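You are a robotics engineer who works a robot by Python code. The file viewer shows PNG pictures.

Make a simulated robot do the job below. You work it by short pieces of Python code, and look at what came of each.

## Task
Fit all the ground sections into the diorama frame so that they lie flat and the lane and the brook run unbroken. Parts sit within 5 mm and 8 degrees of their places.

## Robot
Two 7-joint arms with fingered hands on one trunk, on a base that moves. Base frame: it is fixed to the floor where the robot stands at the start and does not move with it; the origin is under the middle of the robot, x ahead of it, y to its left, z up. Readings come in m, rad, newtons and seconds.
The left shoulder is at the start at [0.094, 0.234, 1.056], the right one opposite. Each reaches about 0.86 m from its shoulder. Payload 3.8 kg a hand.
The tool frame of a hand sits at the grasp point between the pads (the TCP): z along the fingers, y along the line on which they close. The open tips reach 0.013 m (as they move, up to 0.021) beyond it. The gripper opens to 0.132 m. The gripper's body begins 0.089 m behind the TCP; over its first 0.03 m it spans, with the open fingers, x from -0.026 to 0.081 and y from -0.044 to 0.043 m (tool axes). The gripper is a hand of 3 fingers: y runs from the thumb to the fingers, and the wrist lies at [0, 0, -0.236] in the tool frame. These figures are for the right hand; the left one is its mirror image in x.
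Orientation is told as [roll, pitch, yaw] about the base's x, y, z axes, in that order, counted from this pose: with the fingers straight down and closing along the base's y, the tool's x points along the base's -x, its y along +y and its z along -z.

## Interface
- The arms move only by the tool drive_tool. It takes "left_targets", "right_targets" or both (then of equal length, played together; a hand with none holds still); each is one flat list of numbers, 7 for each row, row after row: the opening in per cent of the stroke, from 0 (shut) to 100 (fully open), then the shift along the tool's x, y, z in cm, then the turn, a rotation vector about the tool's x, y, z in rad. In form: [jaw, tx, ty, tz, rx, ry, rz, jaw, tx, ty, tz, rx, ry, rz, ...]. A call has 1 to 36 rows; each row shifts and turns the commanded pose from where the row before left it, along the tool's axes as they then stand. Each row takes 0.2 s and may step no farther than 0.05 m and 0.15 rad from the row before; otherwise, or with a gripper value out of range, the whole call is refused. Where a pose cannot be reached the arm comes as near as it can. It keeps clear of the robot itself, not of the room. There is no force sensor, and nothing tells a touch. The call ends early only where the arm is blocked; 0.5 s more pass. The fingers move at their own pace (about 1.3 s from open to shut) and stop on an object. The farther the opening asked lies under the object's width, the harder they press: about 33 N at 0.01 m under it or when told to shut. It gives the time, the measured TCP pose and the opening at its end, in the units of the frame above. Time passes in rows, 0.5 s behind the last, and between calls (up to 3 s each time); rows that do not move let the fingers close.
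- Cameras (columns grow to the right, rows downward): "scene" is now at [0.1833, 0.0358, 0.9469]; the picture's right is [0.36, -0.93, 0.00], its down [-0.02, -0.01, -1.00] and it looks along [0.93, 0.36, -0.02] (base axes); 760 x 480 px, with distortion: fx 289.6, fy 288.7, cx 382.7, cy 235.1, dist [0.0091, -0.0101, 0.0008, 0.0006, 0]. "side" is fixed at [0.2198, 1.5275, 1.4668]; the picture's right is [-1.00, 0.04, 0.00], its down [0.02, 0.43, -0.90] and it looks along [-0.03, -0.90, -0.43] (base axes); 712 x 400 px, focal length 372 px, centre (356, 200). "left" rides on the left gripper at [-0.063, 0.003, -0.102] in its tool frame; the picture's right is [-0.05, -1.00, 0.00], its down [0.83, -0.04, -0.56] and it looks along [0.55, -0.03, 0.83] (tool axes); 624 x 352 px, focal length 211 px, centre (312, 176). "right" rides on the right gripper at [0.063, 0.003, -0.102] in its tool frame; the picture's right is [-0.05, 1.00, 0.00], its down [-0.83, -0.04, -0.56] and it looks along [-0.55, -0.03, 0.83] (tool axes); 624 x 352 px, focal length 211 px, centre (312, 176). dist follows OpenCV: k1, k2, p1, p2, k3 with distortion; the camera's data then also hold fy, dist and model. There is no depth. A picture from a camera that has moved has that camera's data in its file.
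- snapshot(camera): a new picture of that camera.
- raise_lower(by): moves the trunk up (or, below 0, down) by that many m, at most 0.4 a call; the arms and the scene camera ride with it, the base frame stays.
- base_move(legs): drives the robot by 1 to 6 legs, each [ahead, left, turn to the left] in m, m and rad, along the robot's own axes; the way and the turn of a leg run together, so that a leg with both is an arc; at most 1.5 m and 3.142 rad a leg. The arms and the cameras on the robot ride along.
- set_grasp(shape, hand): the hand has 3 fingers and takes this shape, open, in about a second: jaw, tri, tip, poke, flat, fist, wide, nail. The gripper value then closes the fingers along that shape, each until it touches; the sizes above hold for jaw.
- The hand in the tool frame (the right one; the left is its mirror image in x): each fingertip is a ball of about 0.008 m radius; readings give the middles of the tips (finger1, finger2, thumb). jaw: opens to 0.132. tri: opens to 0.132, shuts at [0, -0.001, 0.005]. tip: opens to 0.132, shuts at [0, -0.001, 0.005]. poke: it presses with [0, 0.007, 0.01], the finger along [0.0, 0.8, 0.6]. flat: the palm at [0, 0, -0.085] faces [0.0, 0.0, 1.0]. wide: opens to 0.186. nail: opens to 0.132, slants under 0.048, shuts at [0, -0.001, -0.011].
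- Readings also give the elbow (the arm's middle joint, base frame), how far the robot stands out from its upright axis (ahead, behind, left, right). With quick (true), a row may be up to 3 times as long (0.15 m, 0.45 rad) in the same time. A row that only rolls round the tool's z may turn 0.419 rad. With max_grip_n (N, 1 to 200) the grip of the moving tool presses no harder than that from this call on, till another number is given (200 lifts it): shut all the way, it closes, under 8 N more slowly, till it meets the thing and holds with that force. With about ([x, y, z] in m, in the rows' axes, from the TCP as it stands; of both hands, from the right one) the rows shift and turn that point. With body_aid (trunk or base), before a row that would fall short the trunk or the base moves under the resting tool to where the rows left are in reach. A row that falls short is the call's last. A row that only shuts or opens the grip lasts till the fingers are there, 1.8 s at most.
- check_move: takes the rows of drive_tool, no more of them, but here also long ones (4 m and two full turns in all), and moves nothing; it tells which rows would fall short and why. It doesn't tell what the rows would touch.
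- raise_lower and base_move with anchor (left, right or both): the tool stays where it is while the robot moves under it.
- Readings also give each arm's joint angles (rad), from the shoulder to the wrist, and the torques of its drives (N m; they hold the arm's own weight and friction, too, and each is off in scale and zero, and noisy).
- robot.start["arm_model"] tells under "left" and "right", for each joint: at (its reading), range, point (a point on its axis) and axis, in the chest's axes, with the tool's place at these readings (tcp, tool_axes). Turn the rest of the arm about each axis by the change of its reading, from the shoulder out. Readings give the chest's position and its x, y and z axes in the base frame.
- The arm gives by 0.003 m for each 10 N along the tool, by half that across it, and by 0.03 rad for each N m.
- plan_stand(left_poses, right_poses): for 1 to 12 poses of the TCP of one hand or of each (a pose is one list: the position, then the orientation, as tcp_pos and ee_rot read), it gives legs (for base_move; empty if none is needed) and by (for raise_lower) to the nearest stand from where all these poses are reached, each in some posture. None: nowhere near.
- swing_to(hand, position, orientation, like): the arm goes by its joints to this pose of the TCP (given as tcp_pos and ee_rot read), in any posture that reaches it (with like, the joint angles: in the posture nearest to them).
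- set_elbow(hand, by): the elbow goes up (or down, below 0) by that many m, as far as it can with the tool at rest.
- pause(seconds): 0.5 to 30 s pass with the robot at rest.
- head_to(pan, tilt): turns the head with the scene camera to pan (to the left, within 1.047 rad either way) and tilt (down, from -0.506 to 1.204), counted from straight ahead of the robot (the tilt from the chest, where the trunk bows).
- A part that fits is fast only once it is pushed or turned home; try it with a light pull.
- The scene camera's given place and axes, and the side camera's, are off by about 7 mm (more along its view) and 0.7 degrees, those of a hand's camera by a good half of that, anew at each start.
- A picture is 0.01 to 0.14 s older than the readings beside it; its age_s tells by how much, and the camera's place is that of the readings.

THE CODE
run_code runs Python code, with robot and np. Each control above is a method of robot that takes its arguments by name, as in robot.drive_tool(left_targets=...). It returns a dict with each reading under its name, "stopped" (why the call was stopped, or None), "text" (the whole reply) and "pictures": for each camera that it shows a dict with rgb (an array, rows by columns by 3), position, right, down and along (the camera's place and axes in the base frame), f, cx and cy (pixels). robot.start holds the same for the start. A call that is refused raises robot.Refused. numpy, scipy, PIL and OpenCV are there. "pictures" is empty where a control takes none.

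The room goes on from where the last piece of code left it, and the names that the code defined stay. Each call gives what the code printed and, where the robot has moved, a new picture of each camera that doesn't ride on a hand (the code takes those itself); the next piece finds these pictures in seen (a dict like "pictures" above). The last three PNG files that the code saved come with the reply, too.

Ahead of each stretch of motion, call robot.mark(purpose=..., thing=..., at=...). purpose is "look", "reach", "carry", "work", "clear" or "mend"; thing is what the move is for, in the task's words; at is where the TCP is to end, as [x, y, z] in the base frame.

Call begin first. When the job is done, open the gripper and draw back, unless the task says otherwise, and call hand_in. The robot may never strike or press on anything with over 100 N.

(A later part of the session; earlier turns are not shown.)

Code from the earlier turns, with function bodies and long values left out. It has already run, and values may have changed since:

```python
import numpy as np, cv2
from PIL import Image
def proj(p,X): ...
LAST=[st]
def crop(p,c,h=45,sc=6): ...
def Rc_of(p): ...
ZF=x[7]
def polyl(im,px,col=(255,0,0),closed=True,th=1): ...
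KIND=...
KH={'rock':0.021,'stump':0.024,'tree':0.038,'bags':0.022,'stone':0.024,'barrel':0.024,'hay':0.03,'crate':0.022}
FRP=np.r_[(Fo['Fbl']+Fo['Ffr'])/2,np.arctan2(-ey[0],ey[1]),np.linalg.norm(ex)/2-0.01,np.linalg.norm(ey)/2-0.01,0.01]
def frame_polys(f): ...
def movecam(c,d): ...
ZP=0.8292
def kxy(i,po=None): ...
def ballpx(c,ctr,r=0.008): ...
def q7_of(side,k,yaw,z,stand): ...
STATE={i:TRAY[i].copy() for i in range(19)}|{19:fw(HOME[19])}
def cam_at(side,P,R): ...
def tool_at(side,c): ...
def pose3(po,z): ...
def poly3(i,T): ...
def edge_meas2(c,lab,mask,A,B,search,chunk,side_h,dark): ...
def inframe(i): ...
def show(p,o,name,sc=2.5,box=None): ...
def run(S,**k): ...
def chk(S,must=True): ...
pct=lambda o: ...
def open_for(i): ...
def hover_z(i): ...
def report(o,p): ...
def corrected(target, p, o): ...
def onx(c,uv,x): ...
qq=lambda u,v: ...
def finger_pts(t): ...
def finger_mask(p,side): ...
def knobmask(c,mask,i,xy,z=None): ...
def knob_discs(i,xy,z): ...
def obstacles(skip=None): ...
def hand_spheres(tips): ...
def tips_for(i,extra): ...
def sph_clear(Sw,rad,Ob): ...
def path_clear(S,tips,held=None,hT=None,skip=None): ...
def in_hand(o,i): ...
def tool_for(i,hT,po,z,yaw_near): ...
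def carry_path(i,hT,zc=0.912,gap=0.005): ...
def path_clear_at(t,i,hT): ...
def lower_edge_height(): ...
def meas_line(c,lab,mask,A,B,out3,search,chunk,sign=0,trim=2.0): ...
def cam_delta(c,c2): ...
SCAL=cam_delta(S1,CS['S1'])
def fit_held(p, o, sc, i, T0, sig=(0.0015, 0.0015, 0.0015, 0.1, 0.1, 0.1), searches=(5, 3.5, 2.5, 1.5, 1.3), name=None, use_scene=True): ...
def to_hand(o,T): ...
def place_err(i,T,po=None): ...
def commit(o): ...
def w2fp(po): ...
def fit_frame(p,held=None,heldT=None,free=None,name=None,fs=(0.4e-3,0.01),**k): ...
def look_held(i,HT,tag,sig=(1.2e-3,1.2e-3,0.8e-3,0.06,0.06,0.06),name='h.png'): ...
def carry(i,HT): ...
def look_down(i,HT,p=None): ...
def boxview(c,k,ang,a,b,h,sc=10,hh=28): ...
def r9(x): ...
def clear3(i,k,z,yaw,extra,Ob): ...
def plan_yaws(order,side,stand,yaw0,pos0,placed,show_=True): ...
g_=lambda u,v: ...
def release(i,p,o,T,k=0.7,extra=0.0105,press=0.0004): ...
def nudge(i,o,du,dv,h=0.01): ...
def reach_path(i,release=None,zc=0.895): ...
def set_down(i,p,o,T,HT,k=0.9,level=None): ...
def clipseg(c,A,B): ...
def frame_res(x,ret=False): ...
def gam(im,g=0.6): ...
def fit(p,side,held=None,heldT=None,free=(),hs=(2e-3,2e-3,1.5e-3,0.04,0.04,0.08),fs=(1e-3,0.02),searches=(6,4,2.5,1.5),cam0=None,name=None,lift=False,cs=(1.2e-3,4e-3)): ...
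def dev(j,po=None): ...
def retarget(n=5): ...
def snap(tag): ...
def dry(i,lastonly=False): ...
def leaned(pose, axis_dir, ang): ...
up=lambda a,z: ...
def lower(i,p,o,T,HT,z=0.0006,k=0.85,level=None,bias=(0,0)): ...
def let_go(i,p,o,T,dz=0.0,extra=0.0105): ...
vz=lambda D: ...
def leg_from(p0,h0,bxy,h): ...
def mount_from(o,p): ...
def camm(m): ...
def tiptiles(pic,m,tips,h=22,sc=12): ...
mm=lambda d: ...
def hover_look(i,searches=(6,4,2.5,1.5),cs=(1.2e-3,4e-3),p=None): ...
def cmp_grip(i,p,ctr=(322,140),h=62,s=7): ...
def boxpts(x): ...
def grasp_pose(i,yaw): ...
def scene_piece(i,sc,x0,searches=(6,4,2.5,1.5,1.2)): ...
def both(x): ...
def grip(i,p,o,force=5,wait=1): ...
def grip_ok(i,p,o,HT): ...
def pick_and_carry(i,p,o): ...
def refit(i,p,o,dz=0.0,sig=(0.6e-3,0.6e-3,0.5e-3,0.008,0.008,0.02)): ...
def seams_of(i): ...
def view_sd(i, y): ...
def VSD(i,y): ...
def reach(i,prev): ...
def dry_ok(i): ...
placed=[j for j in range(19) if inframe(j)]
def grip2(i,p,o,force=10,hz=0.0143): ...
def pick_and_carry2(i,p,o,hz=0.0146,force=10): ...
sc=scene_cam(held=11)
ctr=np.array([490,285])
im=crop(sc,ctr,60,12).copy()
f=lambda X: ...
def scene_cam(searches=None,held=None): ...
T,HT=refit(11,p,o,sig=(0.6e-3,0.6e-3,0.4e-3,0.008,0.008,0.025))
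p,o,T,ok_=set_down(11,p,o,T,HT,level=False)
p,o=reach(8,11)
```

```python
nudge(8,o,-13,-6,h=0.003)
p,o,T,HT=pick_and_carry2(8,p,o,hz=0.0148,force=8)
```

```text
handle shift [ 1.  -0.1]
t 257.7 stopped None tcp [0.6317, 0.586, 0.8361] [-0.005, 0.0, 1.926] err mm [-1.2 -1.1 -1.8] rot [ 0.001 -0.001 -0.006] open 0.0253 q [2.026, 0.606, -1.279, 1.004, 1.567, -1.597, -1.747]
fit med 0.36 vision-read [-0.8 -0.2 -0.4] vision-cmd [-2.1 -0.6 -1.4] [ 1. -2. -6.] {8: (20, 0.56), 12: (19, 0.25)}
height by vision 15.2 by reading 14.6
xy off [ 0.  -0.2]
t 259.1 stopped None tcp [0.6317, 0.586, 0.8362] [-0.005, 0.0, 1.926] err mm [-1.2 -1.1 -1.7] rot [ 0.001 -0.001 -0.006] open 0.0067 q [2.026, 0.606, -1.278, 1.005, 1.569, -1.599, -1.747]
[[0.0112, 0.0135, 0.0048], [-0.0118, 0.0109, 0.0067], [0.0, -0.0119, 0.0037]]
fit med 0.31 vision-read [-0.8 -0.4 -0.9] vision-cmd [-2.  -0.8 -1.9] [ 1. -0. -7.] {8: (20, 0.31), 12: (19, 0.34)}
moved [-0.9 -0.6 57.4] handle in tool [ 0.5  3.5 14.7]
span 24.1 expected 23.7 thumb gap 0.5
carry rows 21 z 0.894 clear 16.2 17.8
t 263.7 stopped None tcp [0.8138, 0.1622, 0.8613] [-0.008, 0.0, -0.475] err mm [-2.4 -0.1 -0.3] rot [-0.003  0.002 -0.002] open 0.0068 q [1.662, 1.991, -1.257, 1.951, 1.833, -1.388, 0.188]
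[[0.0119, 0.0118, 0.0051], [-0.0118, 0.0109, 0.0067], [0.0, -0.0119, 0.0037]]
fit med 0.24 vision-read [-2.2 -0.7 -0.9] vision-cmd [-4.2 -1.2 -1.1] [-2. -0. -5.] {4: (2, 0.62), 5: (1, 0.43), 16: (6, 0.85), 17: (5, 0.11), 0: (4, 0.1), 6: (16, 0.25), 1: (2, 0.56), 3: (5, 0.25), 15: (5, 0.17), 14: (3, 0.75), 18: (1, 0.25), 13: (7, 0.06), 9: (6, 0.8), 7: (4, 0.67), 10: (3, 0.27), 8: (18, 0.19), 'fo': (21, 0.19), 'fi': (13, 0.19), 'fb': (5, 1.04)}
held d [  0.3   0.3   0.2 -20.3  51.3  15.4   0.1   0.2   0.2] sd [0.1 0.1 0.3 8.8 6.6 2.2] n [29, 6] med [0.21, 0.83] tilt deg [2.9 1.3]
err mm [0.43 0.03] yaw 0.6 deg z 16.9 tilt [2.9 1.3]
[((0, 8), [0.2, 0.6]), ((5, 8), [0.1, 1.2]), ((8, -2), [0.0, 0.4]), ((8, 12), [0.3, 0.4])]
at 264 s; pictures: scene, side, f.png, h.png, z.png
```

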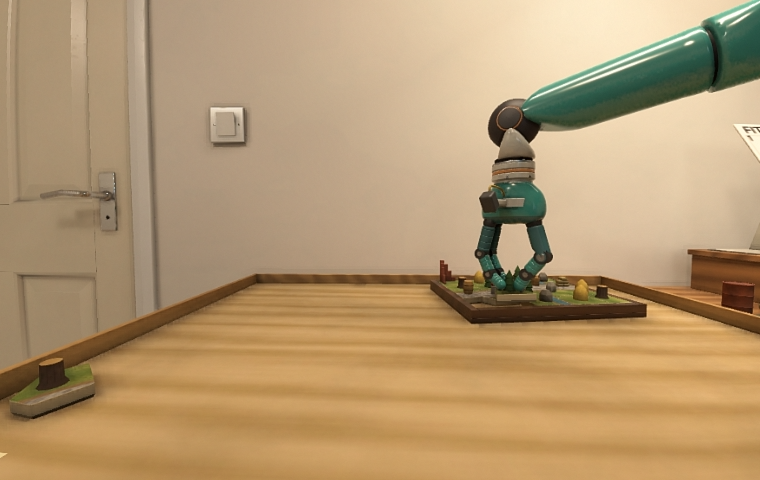

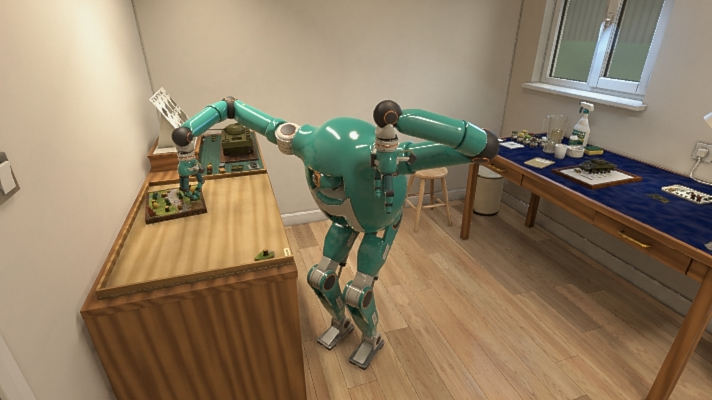

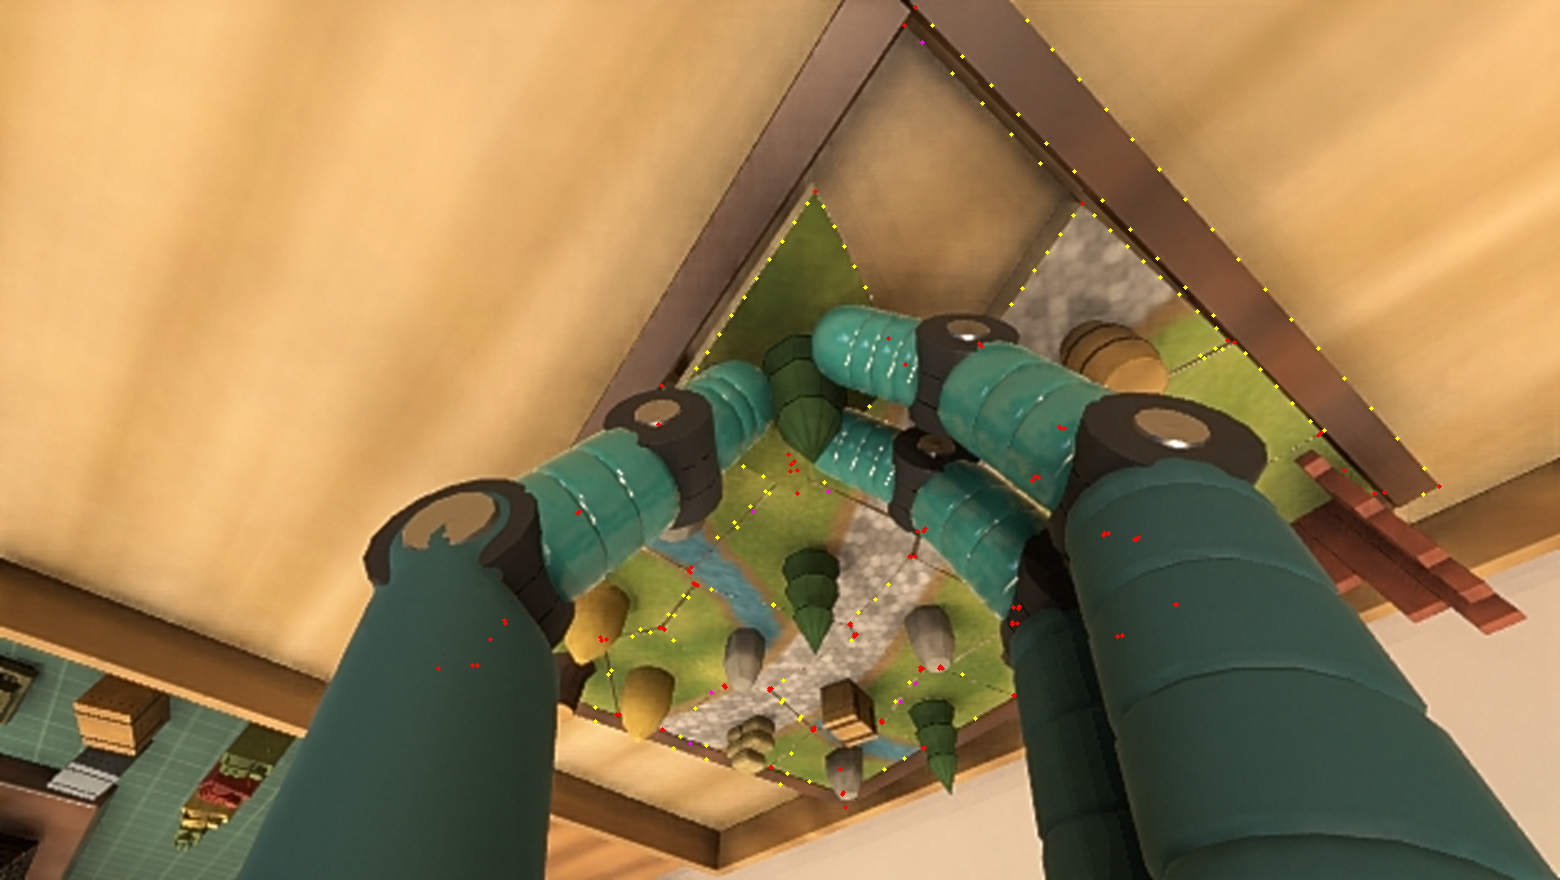

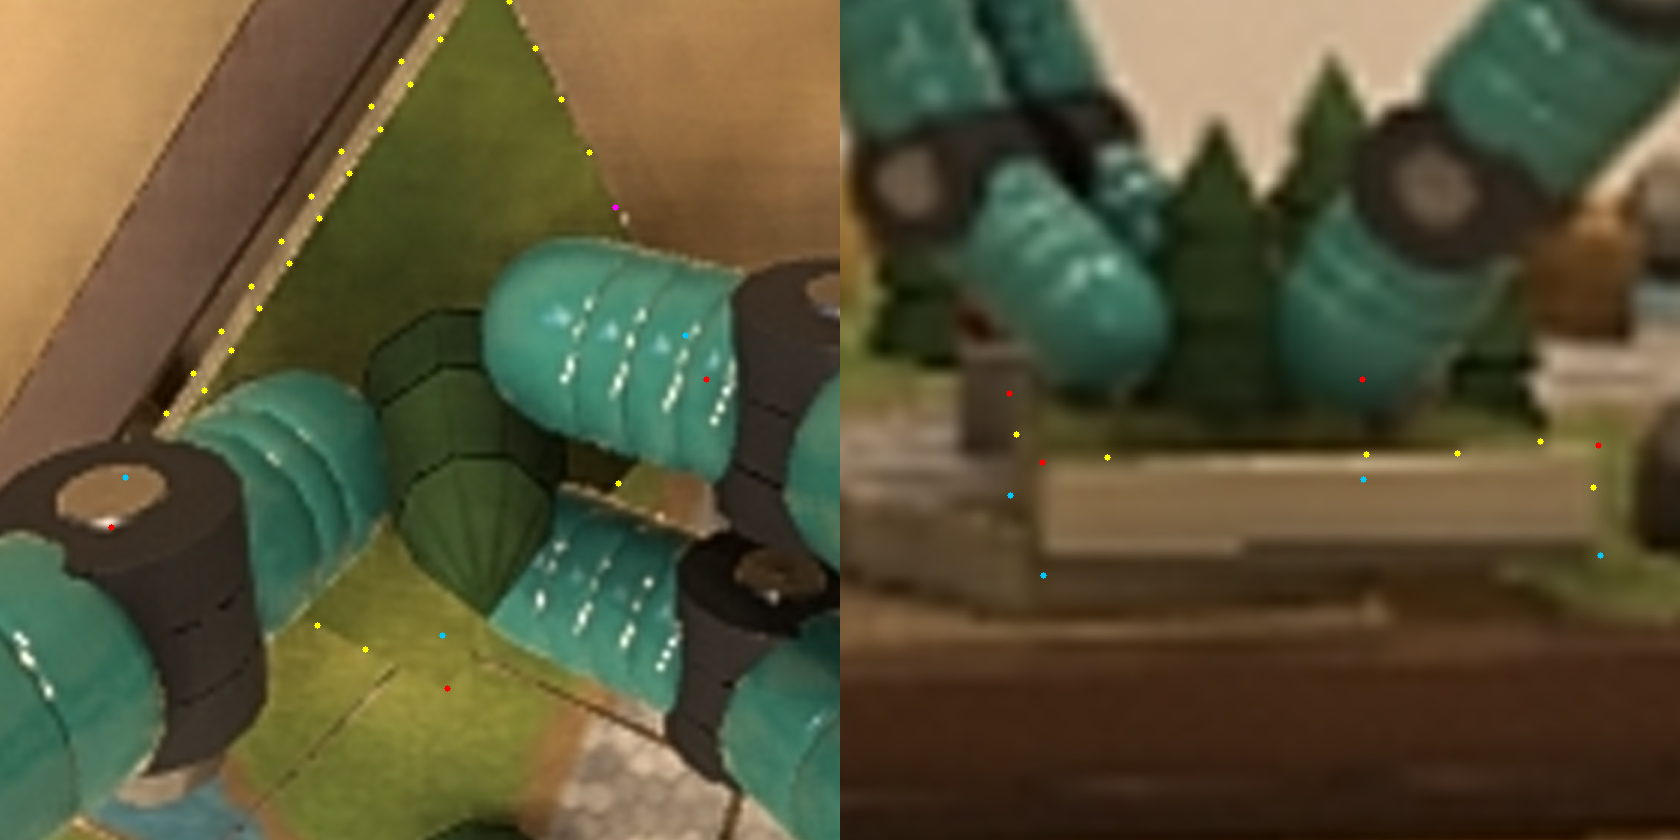

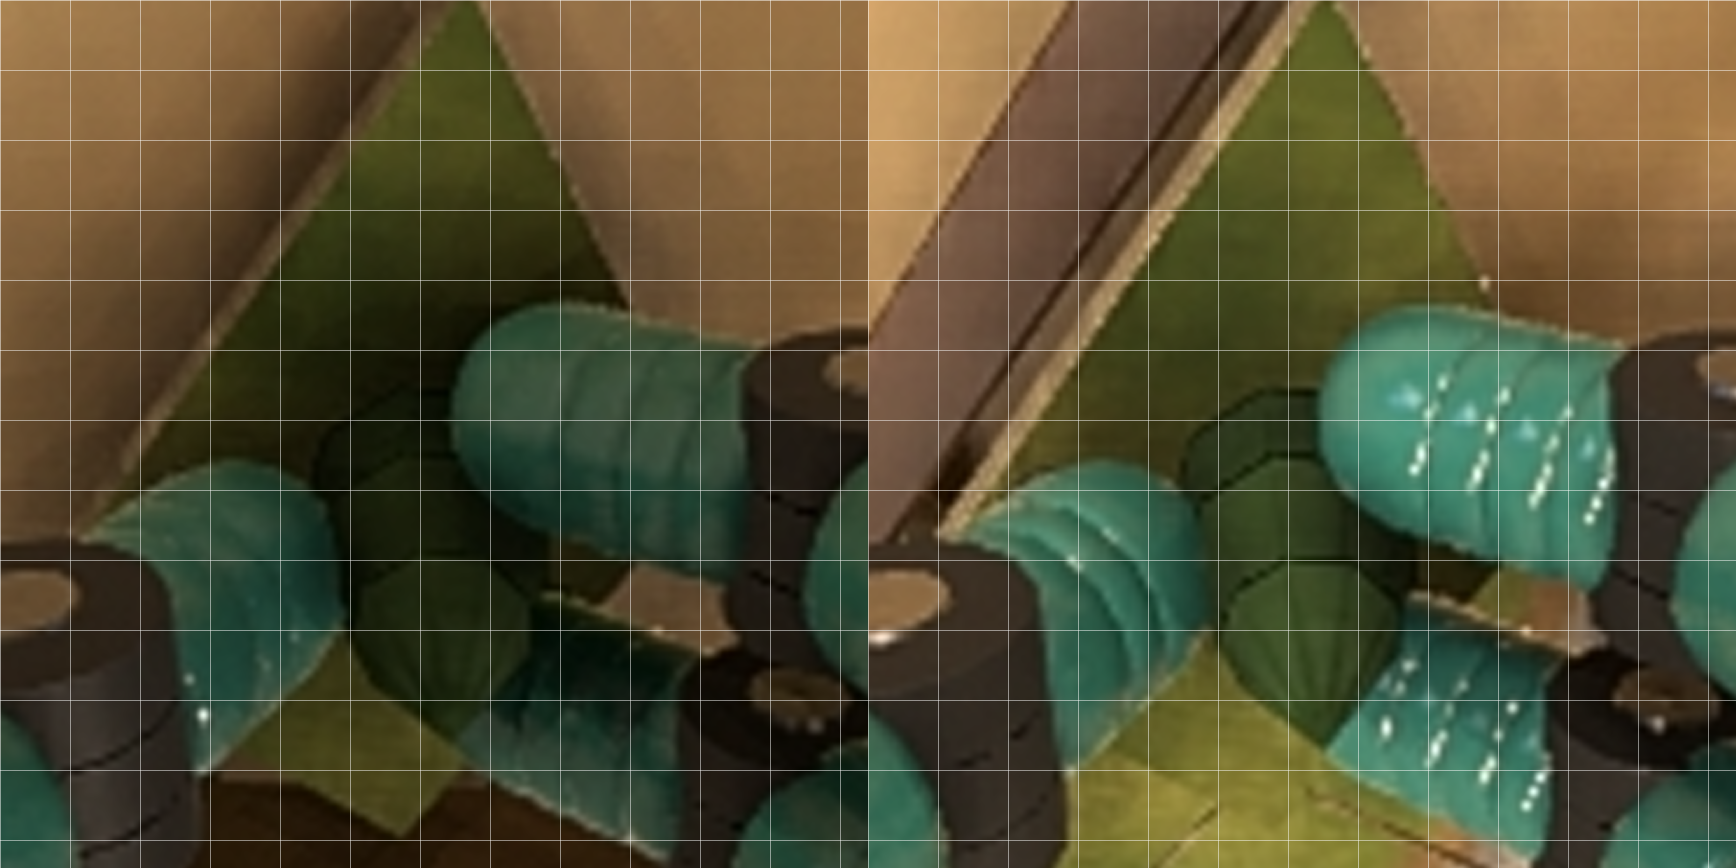

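```python
T,HT=refit(8,p,o,sig=(0.6e-3,0.6e-3,0.4e-3,0.006,0.005,0.025))
p,o,T,ok_=set_down(8,p,o,T,HT,level=False); print(dev(8))
```

```text
as gripped err mm [ 0.79 -0.11] yaw -0.3 deg z 16.6 tilt [-0.   0.1]
held d [ 0.   0.1  0.   2.9  4.4 16.7  0.4  0.2  1. ] sd [0.1 0.1 0.3 5.4 4.7 4.8] n [18, 6] med [0.19, 0.87] tilt deg [ 0.2 -0. ]
err mm [0.88 0.02] yaw 0.7 deg z 16.6 tilt [ 0.2 -0. ]
tightest seams [((6, 12), [-0.2, 0.5]), ((12, -2), [-0.1, 0.1]), ((8, -2), [0.0, 0.5]), ((5, 8), [0.1, 1.1]), ((0, 8), [0.2, 0.5])]
t 265.0 stopped None tcp [0.8126, 0.1611, 0.8462] [-0.008, 0.0, -0.483] err mm [-3.  -0.8  1.1] rot [-0.003  0.002  0.001] open 0.0067 q [1.634, 1.984, -1.276, 1.962, 1.815, -1.34, 0.206]
[[0.0119, 0.0118, 0.0051], [-0.0118, 0.0109, 0.0067], [0.0, -0.0119, 0.0037]]
fit med 0.26 vision-read [-1.8 -0.4 -1.5] vision-cmd [-5.  -1.1 -0.5] [-2. -1. -3.] {4: (4, 0.57), 19: (1, 1.37), 5: (4, 0.12), 16: (11, 0.47), 17: (5, 0.2), 0: (10, 0.22), 6: (18, 0.17), 1: (2, 0.18), 3: (7, 0.43), 15: (5, 0.14), 14: (3, 0.94), 13: (8, 0.16), 9: (6, 0.54), 7: (3, 0.14), 10: (4, 0.47), 8: (19, 0.16), 'fo': (22, 0.29), 'fi': (16, 0.3), 'fb': (6, 0.88)}
in hand [ 0.6 -0.2  0.1 -0.9  2.9  6.3] err mm [-1.15  0.72] yaw -0.3 deg z 0.5 tilt [ 0.3 -0.2] others {4: [0.4, 0.0, -0.4], 5: [0.2, -0.2, 1.9], 16: [0.2, -0.2, 1.1], 17: [-0.2, -0.0, 1.1], 0: [0.2, -0.4, -5.7], 3: [-0.0, -0.2, 0.7], 14: [-0.1, -0.2, 1.1], 13: [0.2, 0.1, -1.2], 9: [0.3, 0.0, -1.8]}
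t 266.5 stopped None tcp [0.8123, 0.1623, 0.8447] [-0.008, 0.0, -0.483] err mm [-4.2  0.5  0.6] rot [-0.003  0.002  0.001] open 0.0155 q [1.632, 1.981, -1.276, 1.958, 1.813, -1.339, 0.204]
[[0.012, 0.0162, 0.0047], [-0.0121, 0.0164, 0.0065], [-0.0007, -0.0167, 0.0048]]
fit med 0.24 vision-read [-2.  -1.3 -0.8] vision-cmd [-5.1 -0.8 -0.4] [-2.  1. -3.] {4: (8, 0.11), 2: (3, 0.07), 5: (5, 0.24), 16: (14, 0.59), 17: (5, 0.31), 0: (10, 0.43), 6: (16, 0.24), 1: (2, 0.19), 3: (7, 0.24), 15: (5, 0.1), 14: (4, 0.68), 18: (2, 0.67), 13: (7, 0.05), 9: (6, 0.36), 7: (3, 0.78), 10: (3, 0.29), 8: (19, 0.15), 'fo': (22, 0.21), 'fi': (15, 0.12), 'fb': (6, 0.86)}
rest err mm [-0.3   0.31] yaw 0.4 deg z 0.0 tilt [0. 0.]
tightest seams [((6, 12), [-0.3, 0.4]), ((12, -2), [-0.1, 0.1]), ((8, 12), [0.1, 0.3]), ((12, -3), [0.3, 0.7]), ((5, 12), [1.0, 1.5])]
[-0.3, 0.6, 0.7]
at 267 s; pictures: scene, side, h.png, f.png, r.png
```

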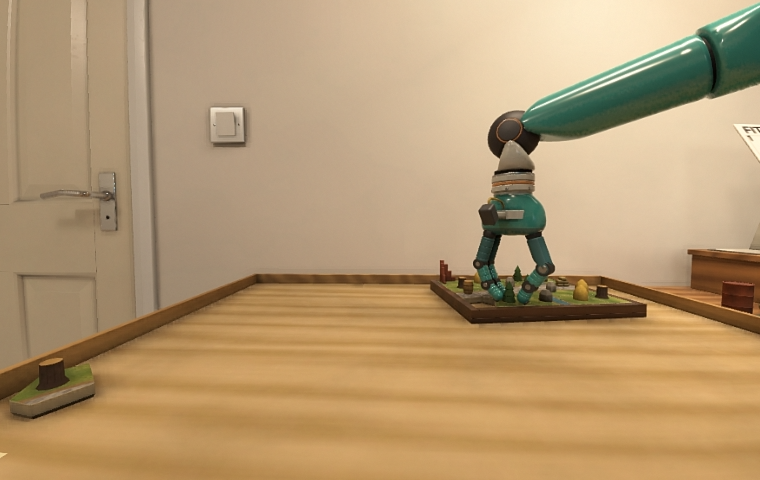

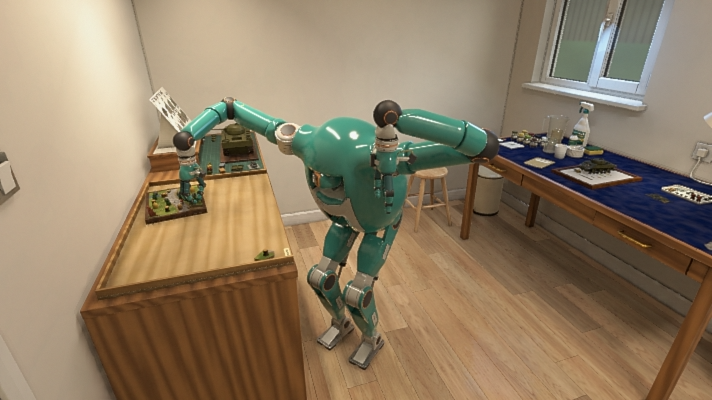

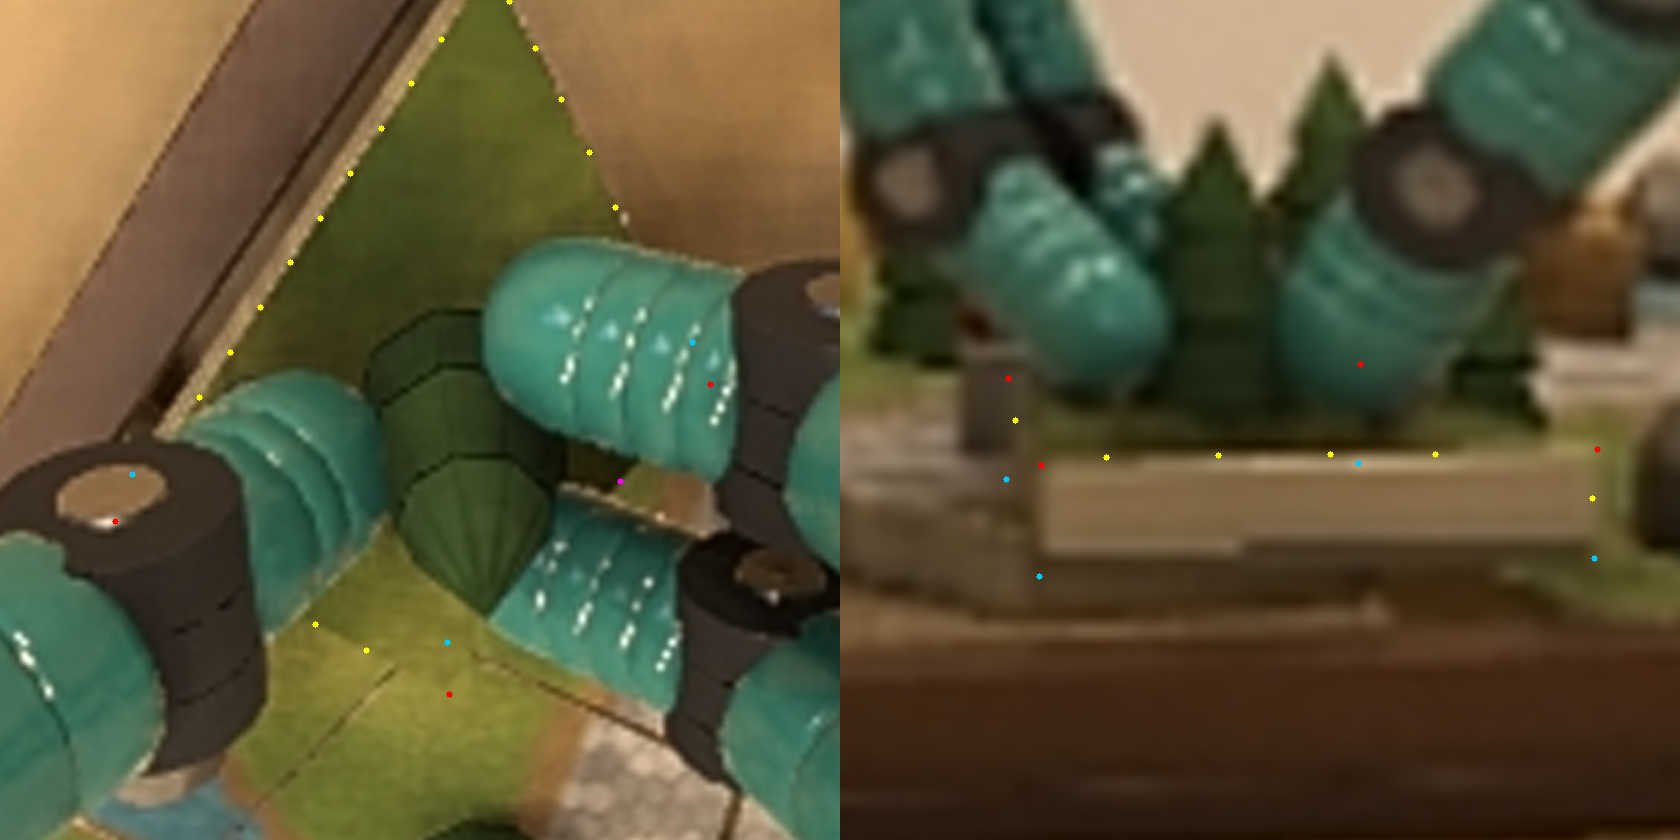

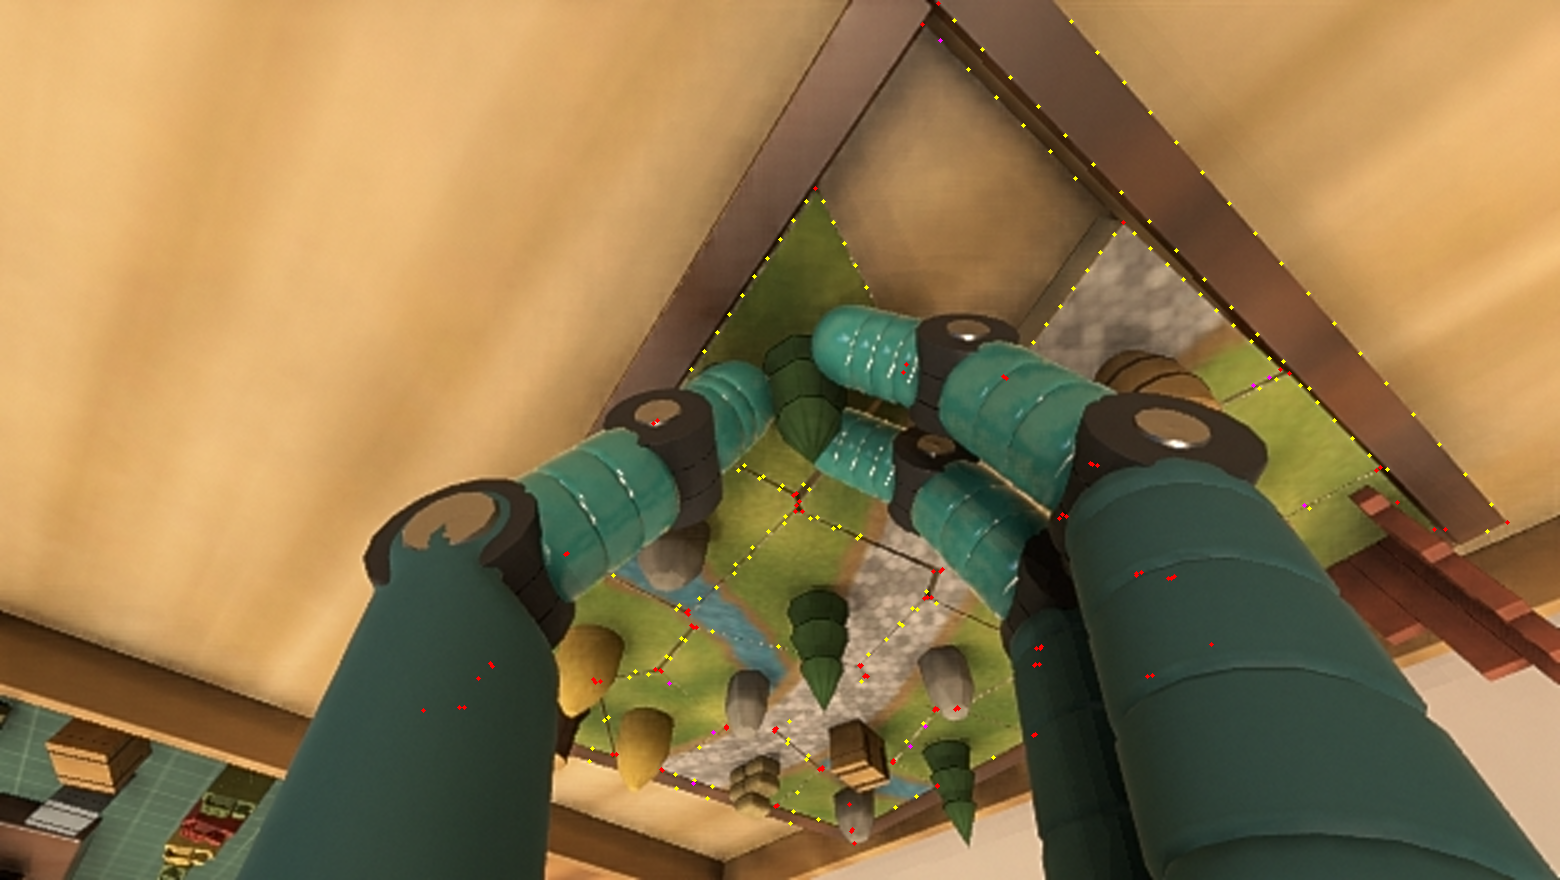

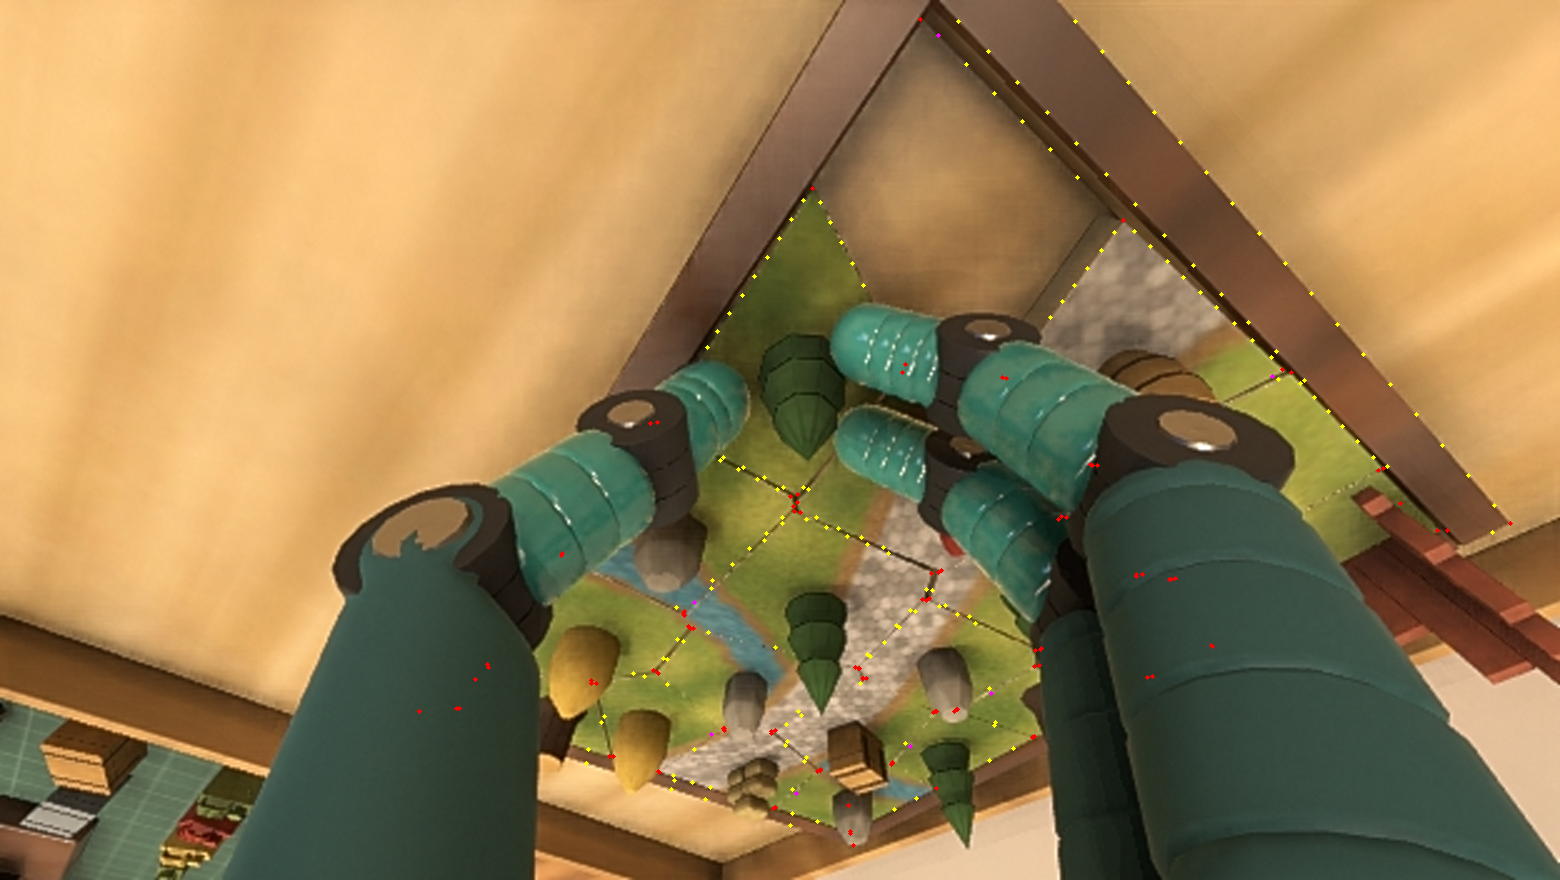

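```python
assert dry_ok(12)
i=12; p,o=reach(12,8)
```

```text
12 every row is in reach
reach rows 15 z 0.895 clear 8.6
t 269.9 stopped None tcp [0.4686, 0.5378, 0.8637] [-0.003, 0.002, -0.732] err mm [-1.2  1.9 -0.4] rot [-0.001  0.003 -0.003] open 0.0231 q [2.101, 0.59, -1.3, 1.517, 1.658, -1.597, 1.459]
fit med 0.35 vision-read [-0.4 -1.7 -1.6] vision-cmd [-1.8 -0.1 -1.2] [-3.  2. -2.] {12: (19, 0.35)}
section off by [-0.3  0.3 -5.2]
at 270 s; pictures: scene, side, f.png, k.png
```

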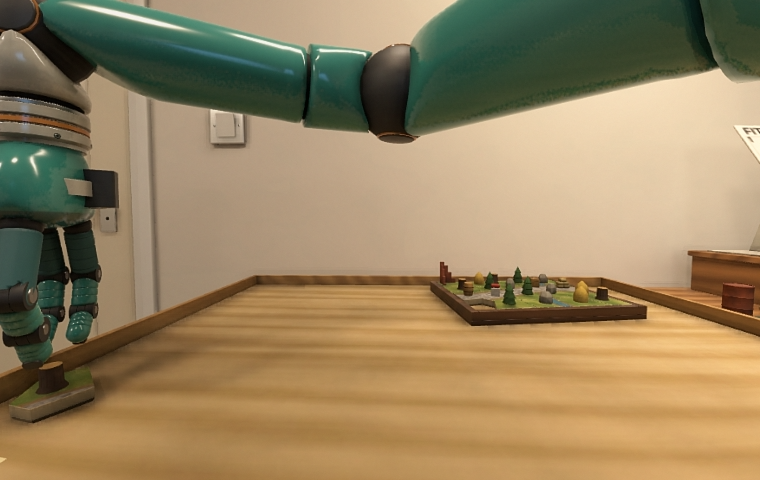

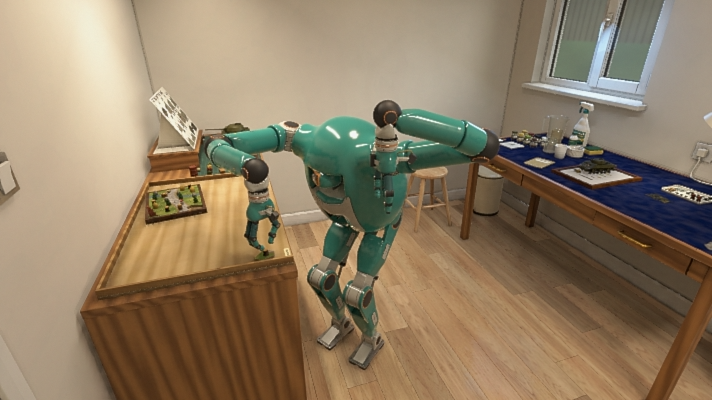

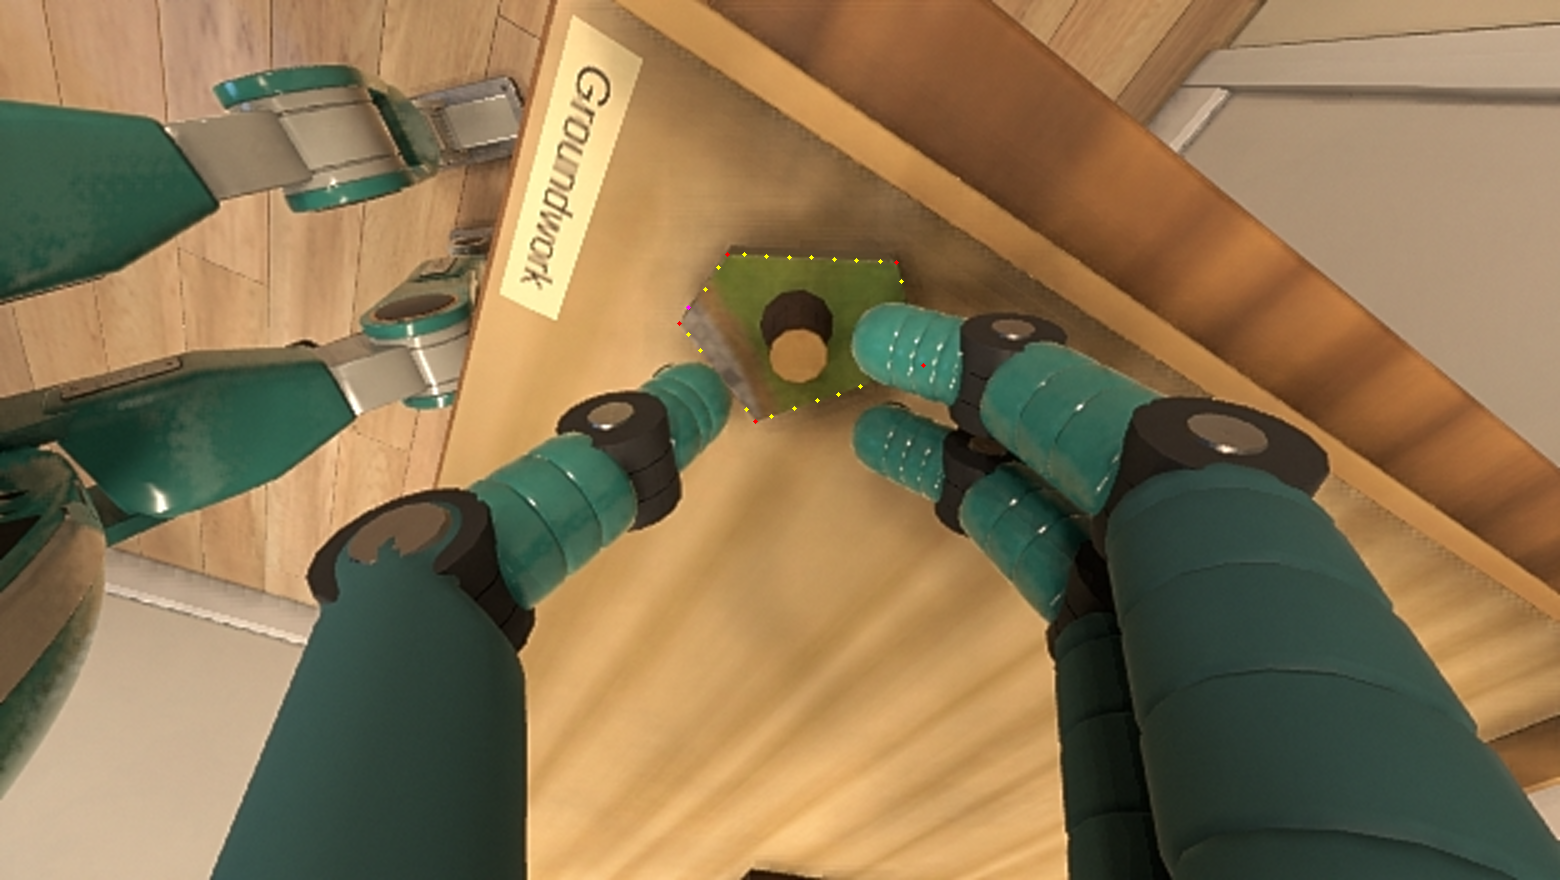

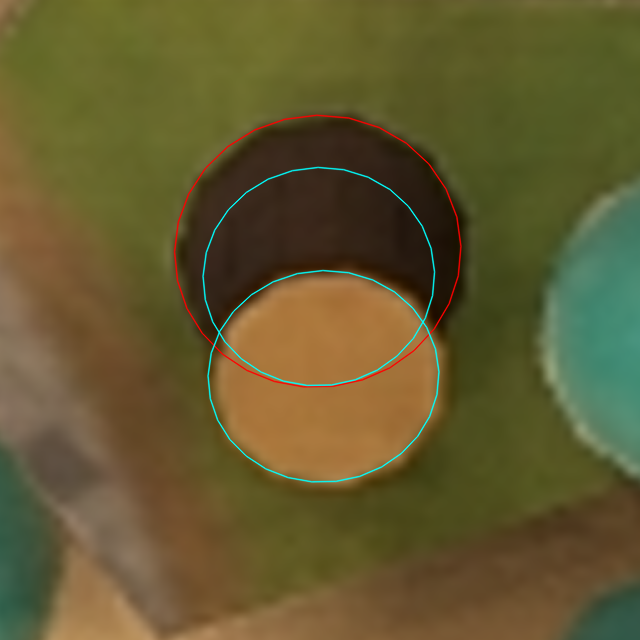

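```python
nudge(12,o,5,3,h=0.01)
p,o,T,HT=pick_and_carry2(12,p,o,hz=0.0148,force=8)
```

```text
handle shift [0.4 0.1]
t 270.8 stopped None tcp [0.4662, 0.5358, 0.8374] [-0.003, 0.002, -0.732] err mm [-3.2 -0.1 -0.4] rot [-0.003  0.005 -0.004] open 0.0231 q [2.058, 0.579, -1.319, 1.527, 1.616, -1.56, 1.466]
fit med 0.47 vision-read [-0.8 -0.  -1.2] vision-cmd [-3.5 -0.7 -1.3] [-2.  4. -4.] {12: (15, 0.47)}
height by vision 15.2 by reading 15.4
xy off [1.1 0.3]
t 272.4 stopped None tcp [0.4689, 0.5369, 0.8368] [-0.001, 0.004, -0.732] err mm [-1.4  0.7 -0.5] rot [-0.001  0.005 -0.004] open 0.007 q [2.058, 0.581, -1.319, 1.524, 1.616, -1.56, 1.461]
[[0.0113, 0.013, 0.0048], [-0.0119, 0.0095, 0.0053], [0.0002, -0.0094, 0.0031]]
fit med 0.43 vision-read [-2.5 -2.3 -1.4] vision-cmd [-3.9 -0.5 -1.7] [-0.  5. -4.] {12: (14, 0.43)}
moved [  0.1   1.5 -44.1] handle in tool [ 0.3  4.2 14.3]
span 20.7 expected 23.5 thumb gap -1.2
carry rows 21 z 0.894 clear 14.3 9.4
t 277.0 stopped None tcp [0.812, 0.2031, 0.8632] [0.003, 0.007, 1.72] err mm [-2.  -1.4  2. ] rot [-0.004  0.003  0.001] open 0.0061 q [1.545, 1.855, -1.075, 1.895, 1.796, -1.447, -1.915]
[[0.0127, 0.012, 0.0053], [-0.0121, 0.0097, 0.0052], [0.0002, -0.0094, 0.0031]]
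fit med 0.28 vision-read [-1.1  0.2 -2.8] vision-cmd [-3.3 -0.9 -0.6] [-2.  1. -4.] {4: (20, 0.34), 19: (15, 0.88), 2: (26, 0.28), 5: (34, 0.35), 16: (17, 0.15), 0: (4, 0.16), 6: (5, 0.21), 18: (12, 0.21), 13: (15, 0.45), 11: (18, 0.56), 8: (34, 0.18), 12: (11, 0.28), 'fo': (14, 0.23), 'fi': (9, 0.36)}
held d [  0.1   0.    0.2   0.1 -25.9  -6.7   0.    0.1   0.1] sd [ 0.3  0.1  0.3  6.2 14.9  5.5] n [21, 9] med [0.2, 0.36] tilt deg [-1.4  0.1]
err mm [ 2.26 -0.39] yaw -0.6 deg z 17.2 tilt [-1.4  0.1]
[((5, 12), [1.0, 1.5]), ((6, 12), [-0.3, 0.4]), ((8, 12), [0.1, 0.3]), ((12, -3), [0.3, 0.7]), ((12, -2), [-0.1, 0.1])]
at 277 s; pictures: scene, side, f.png, h.png, z.png
```

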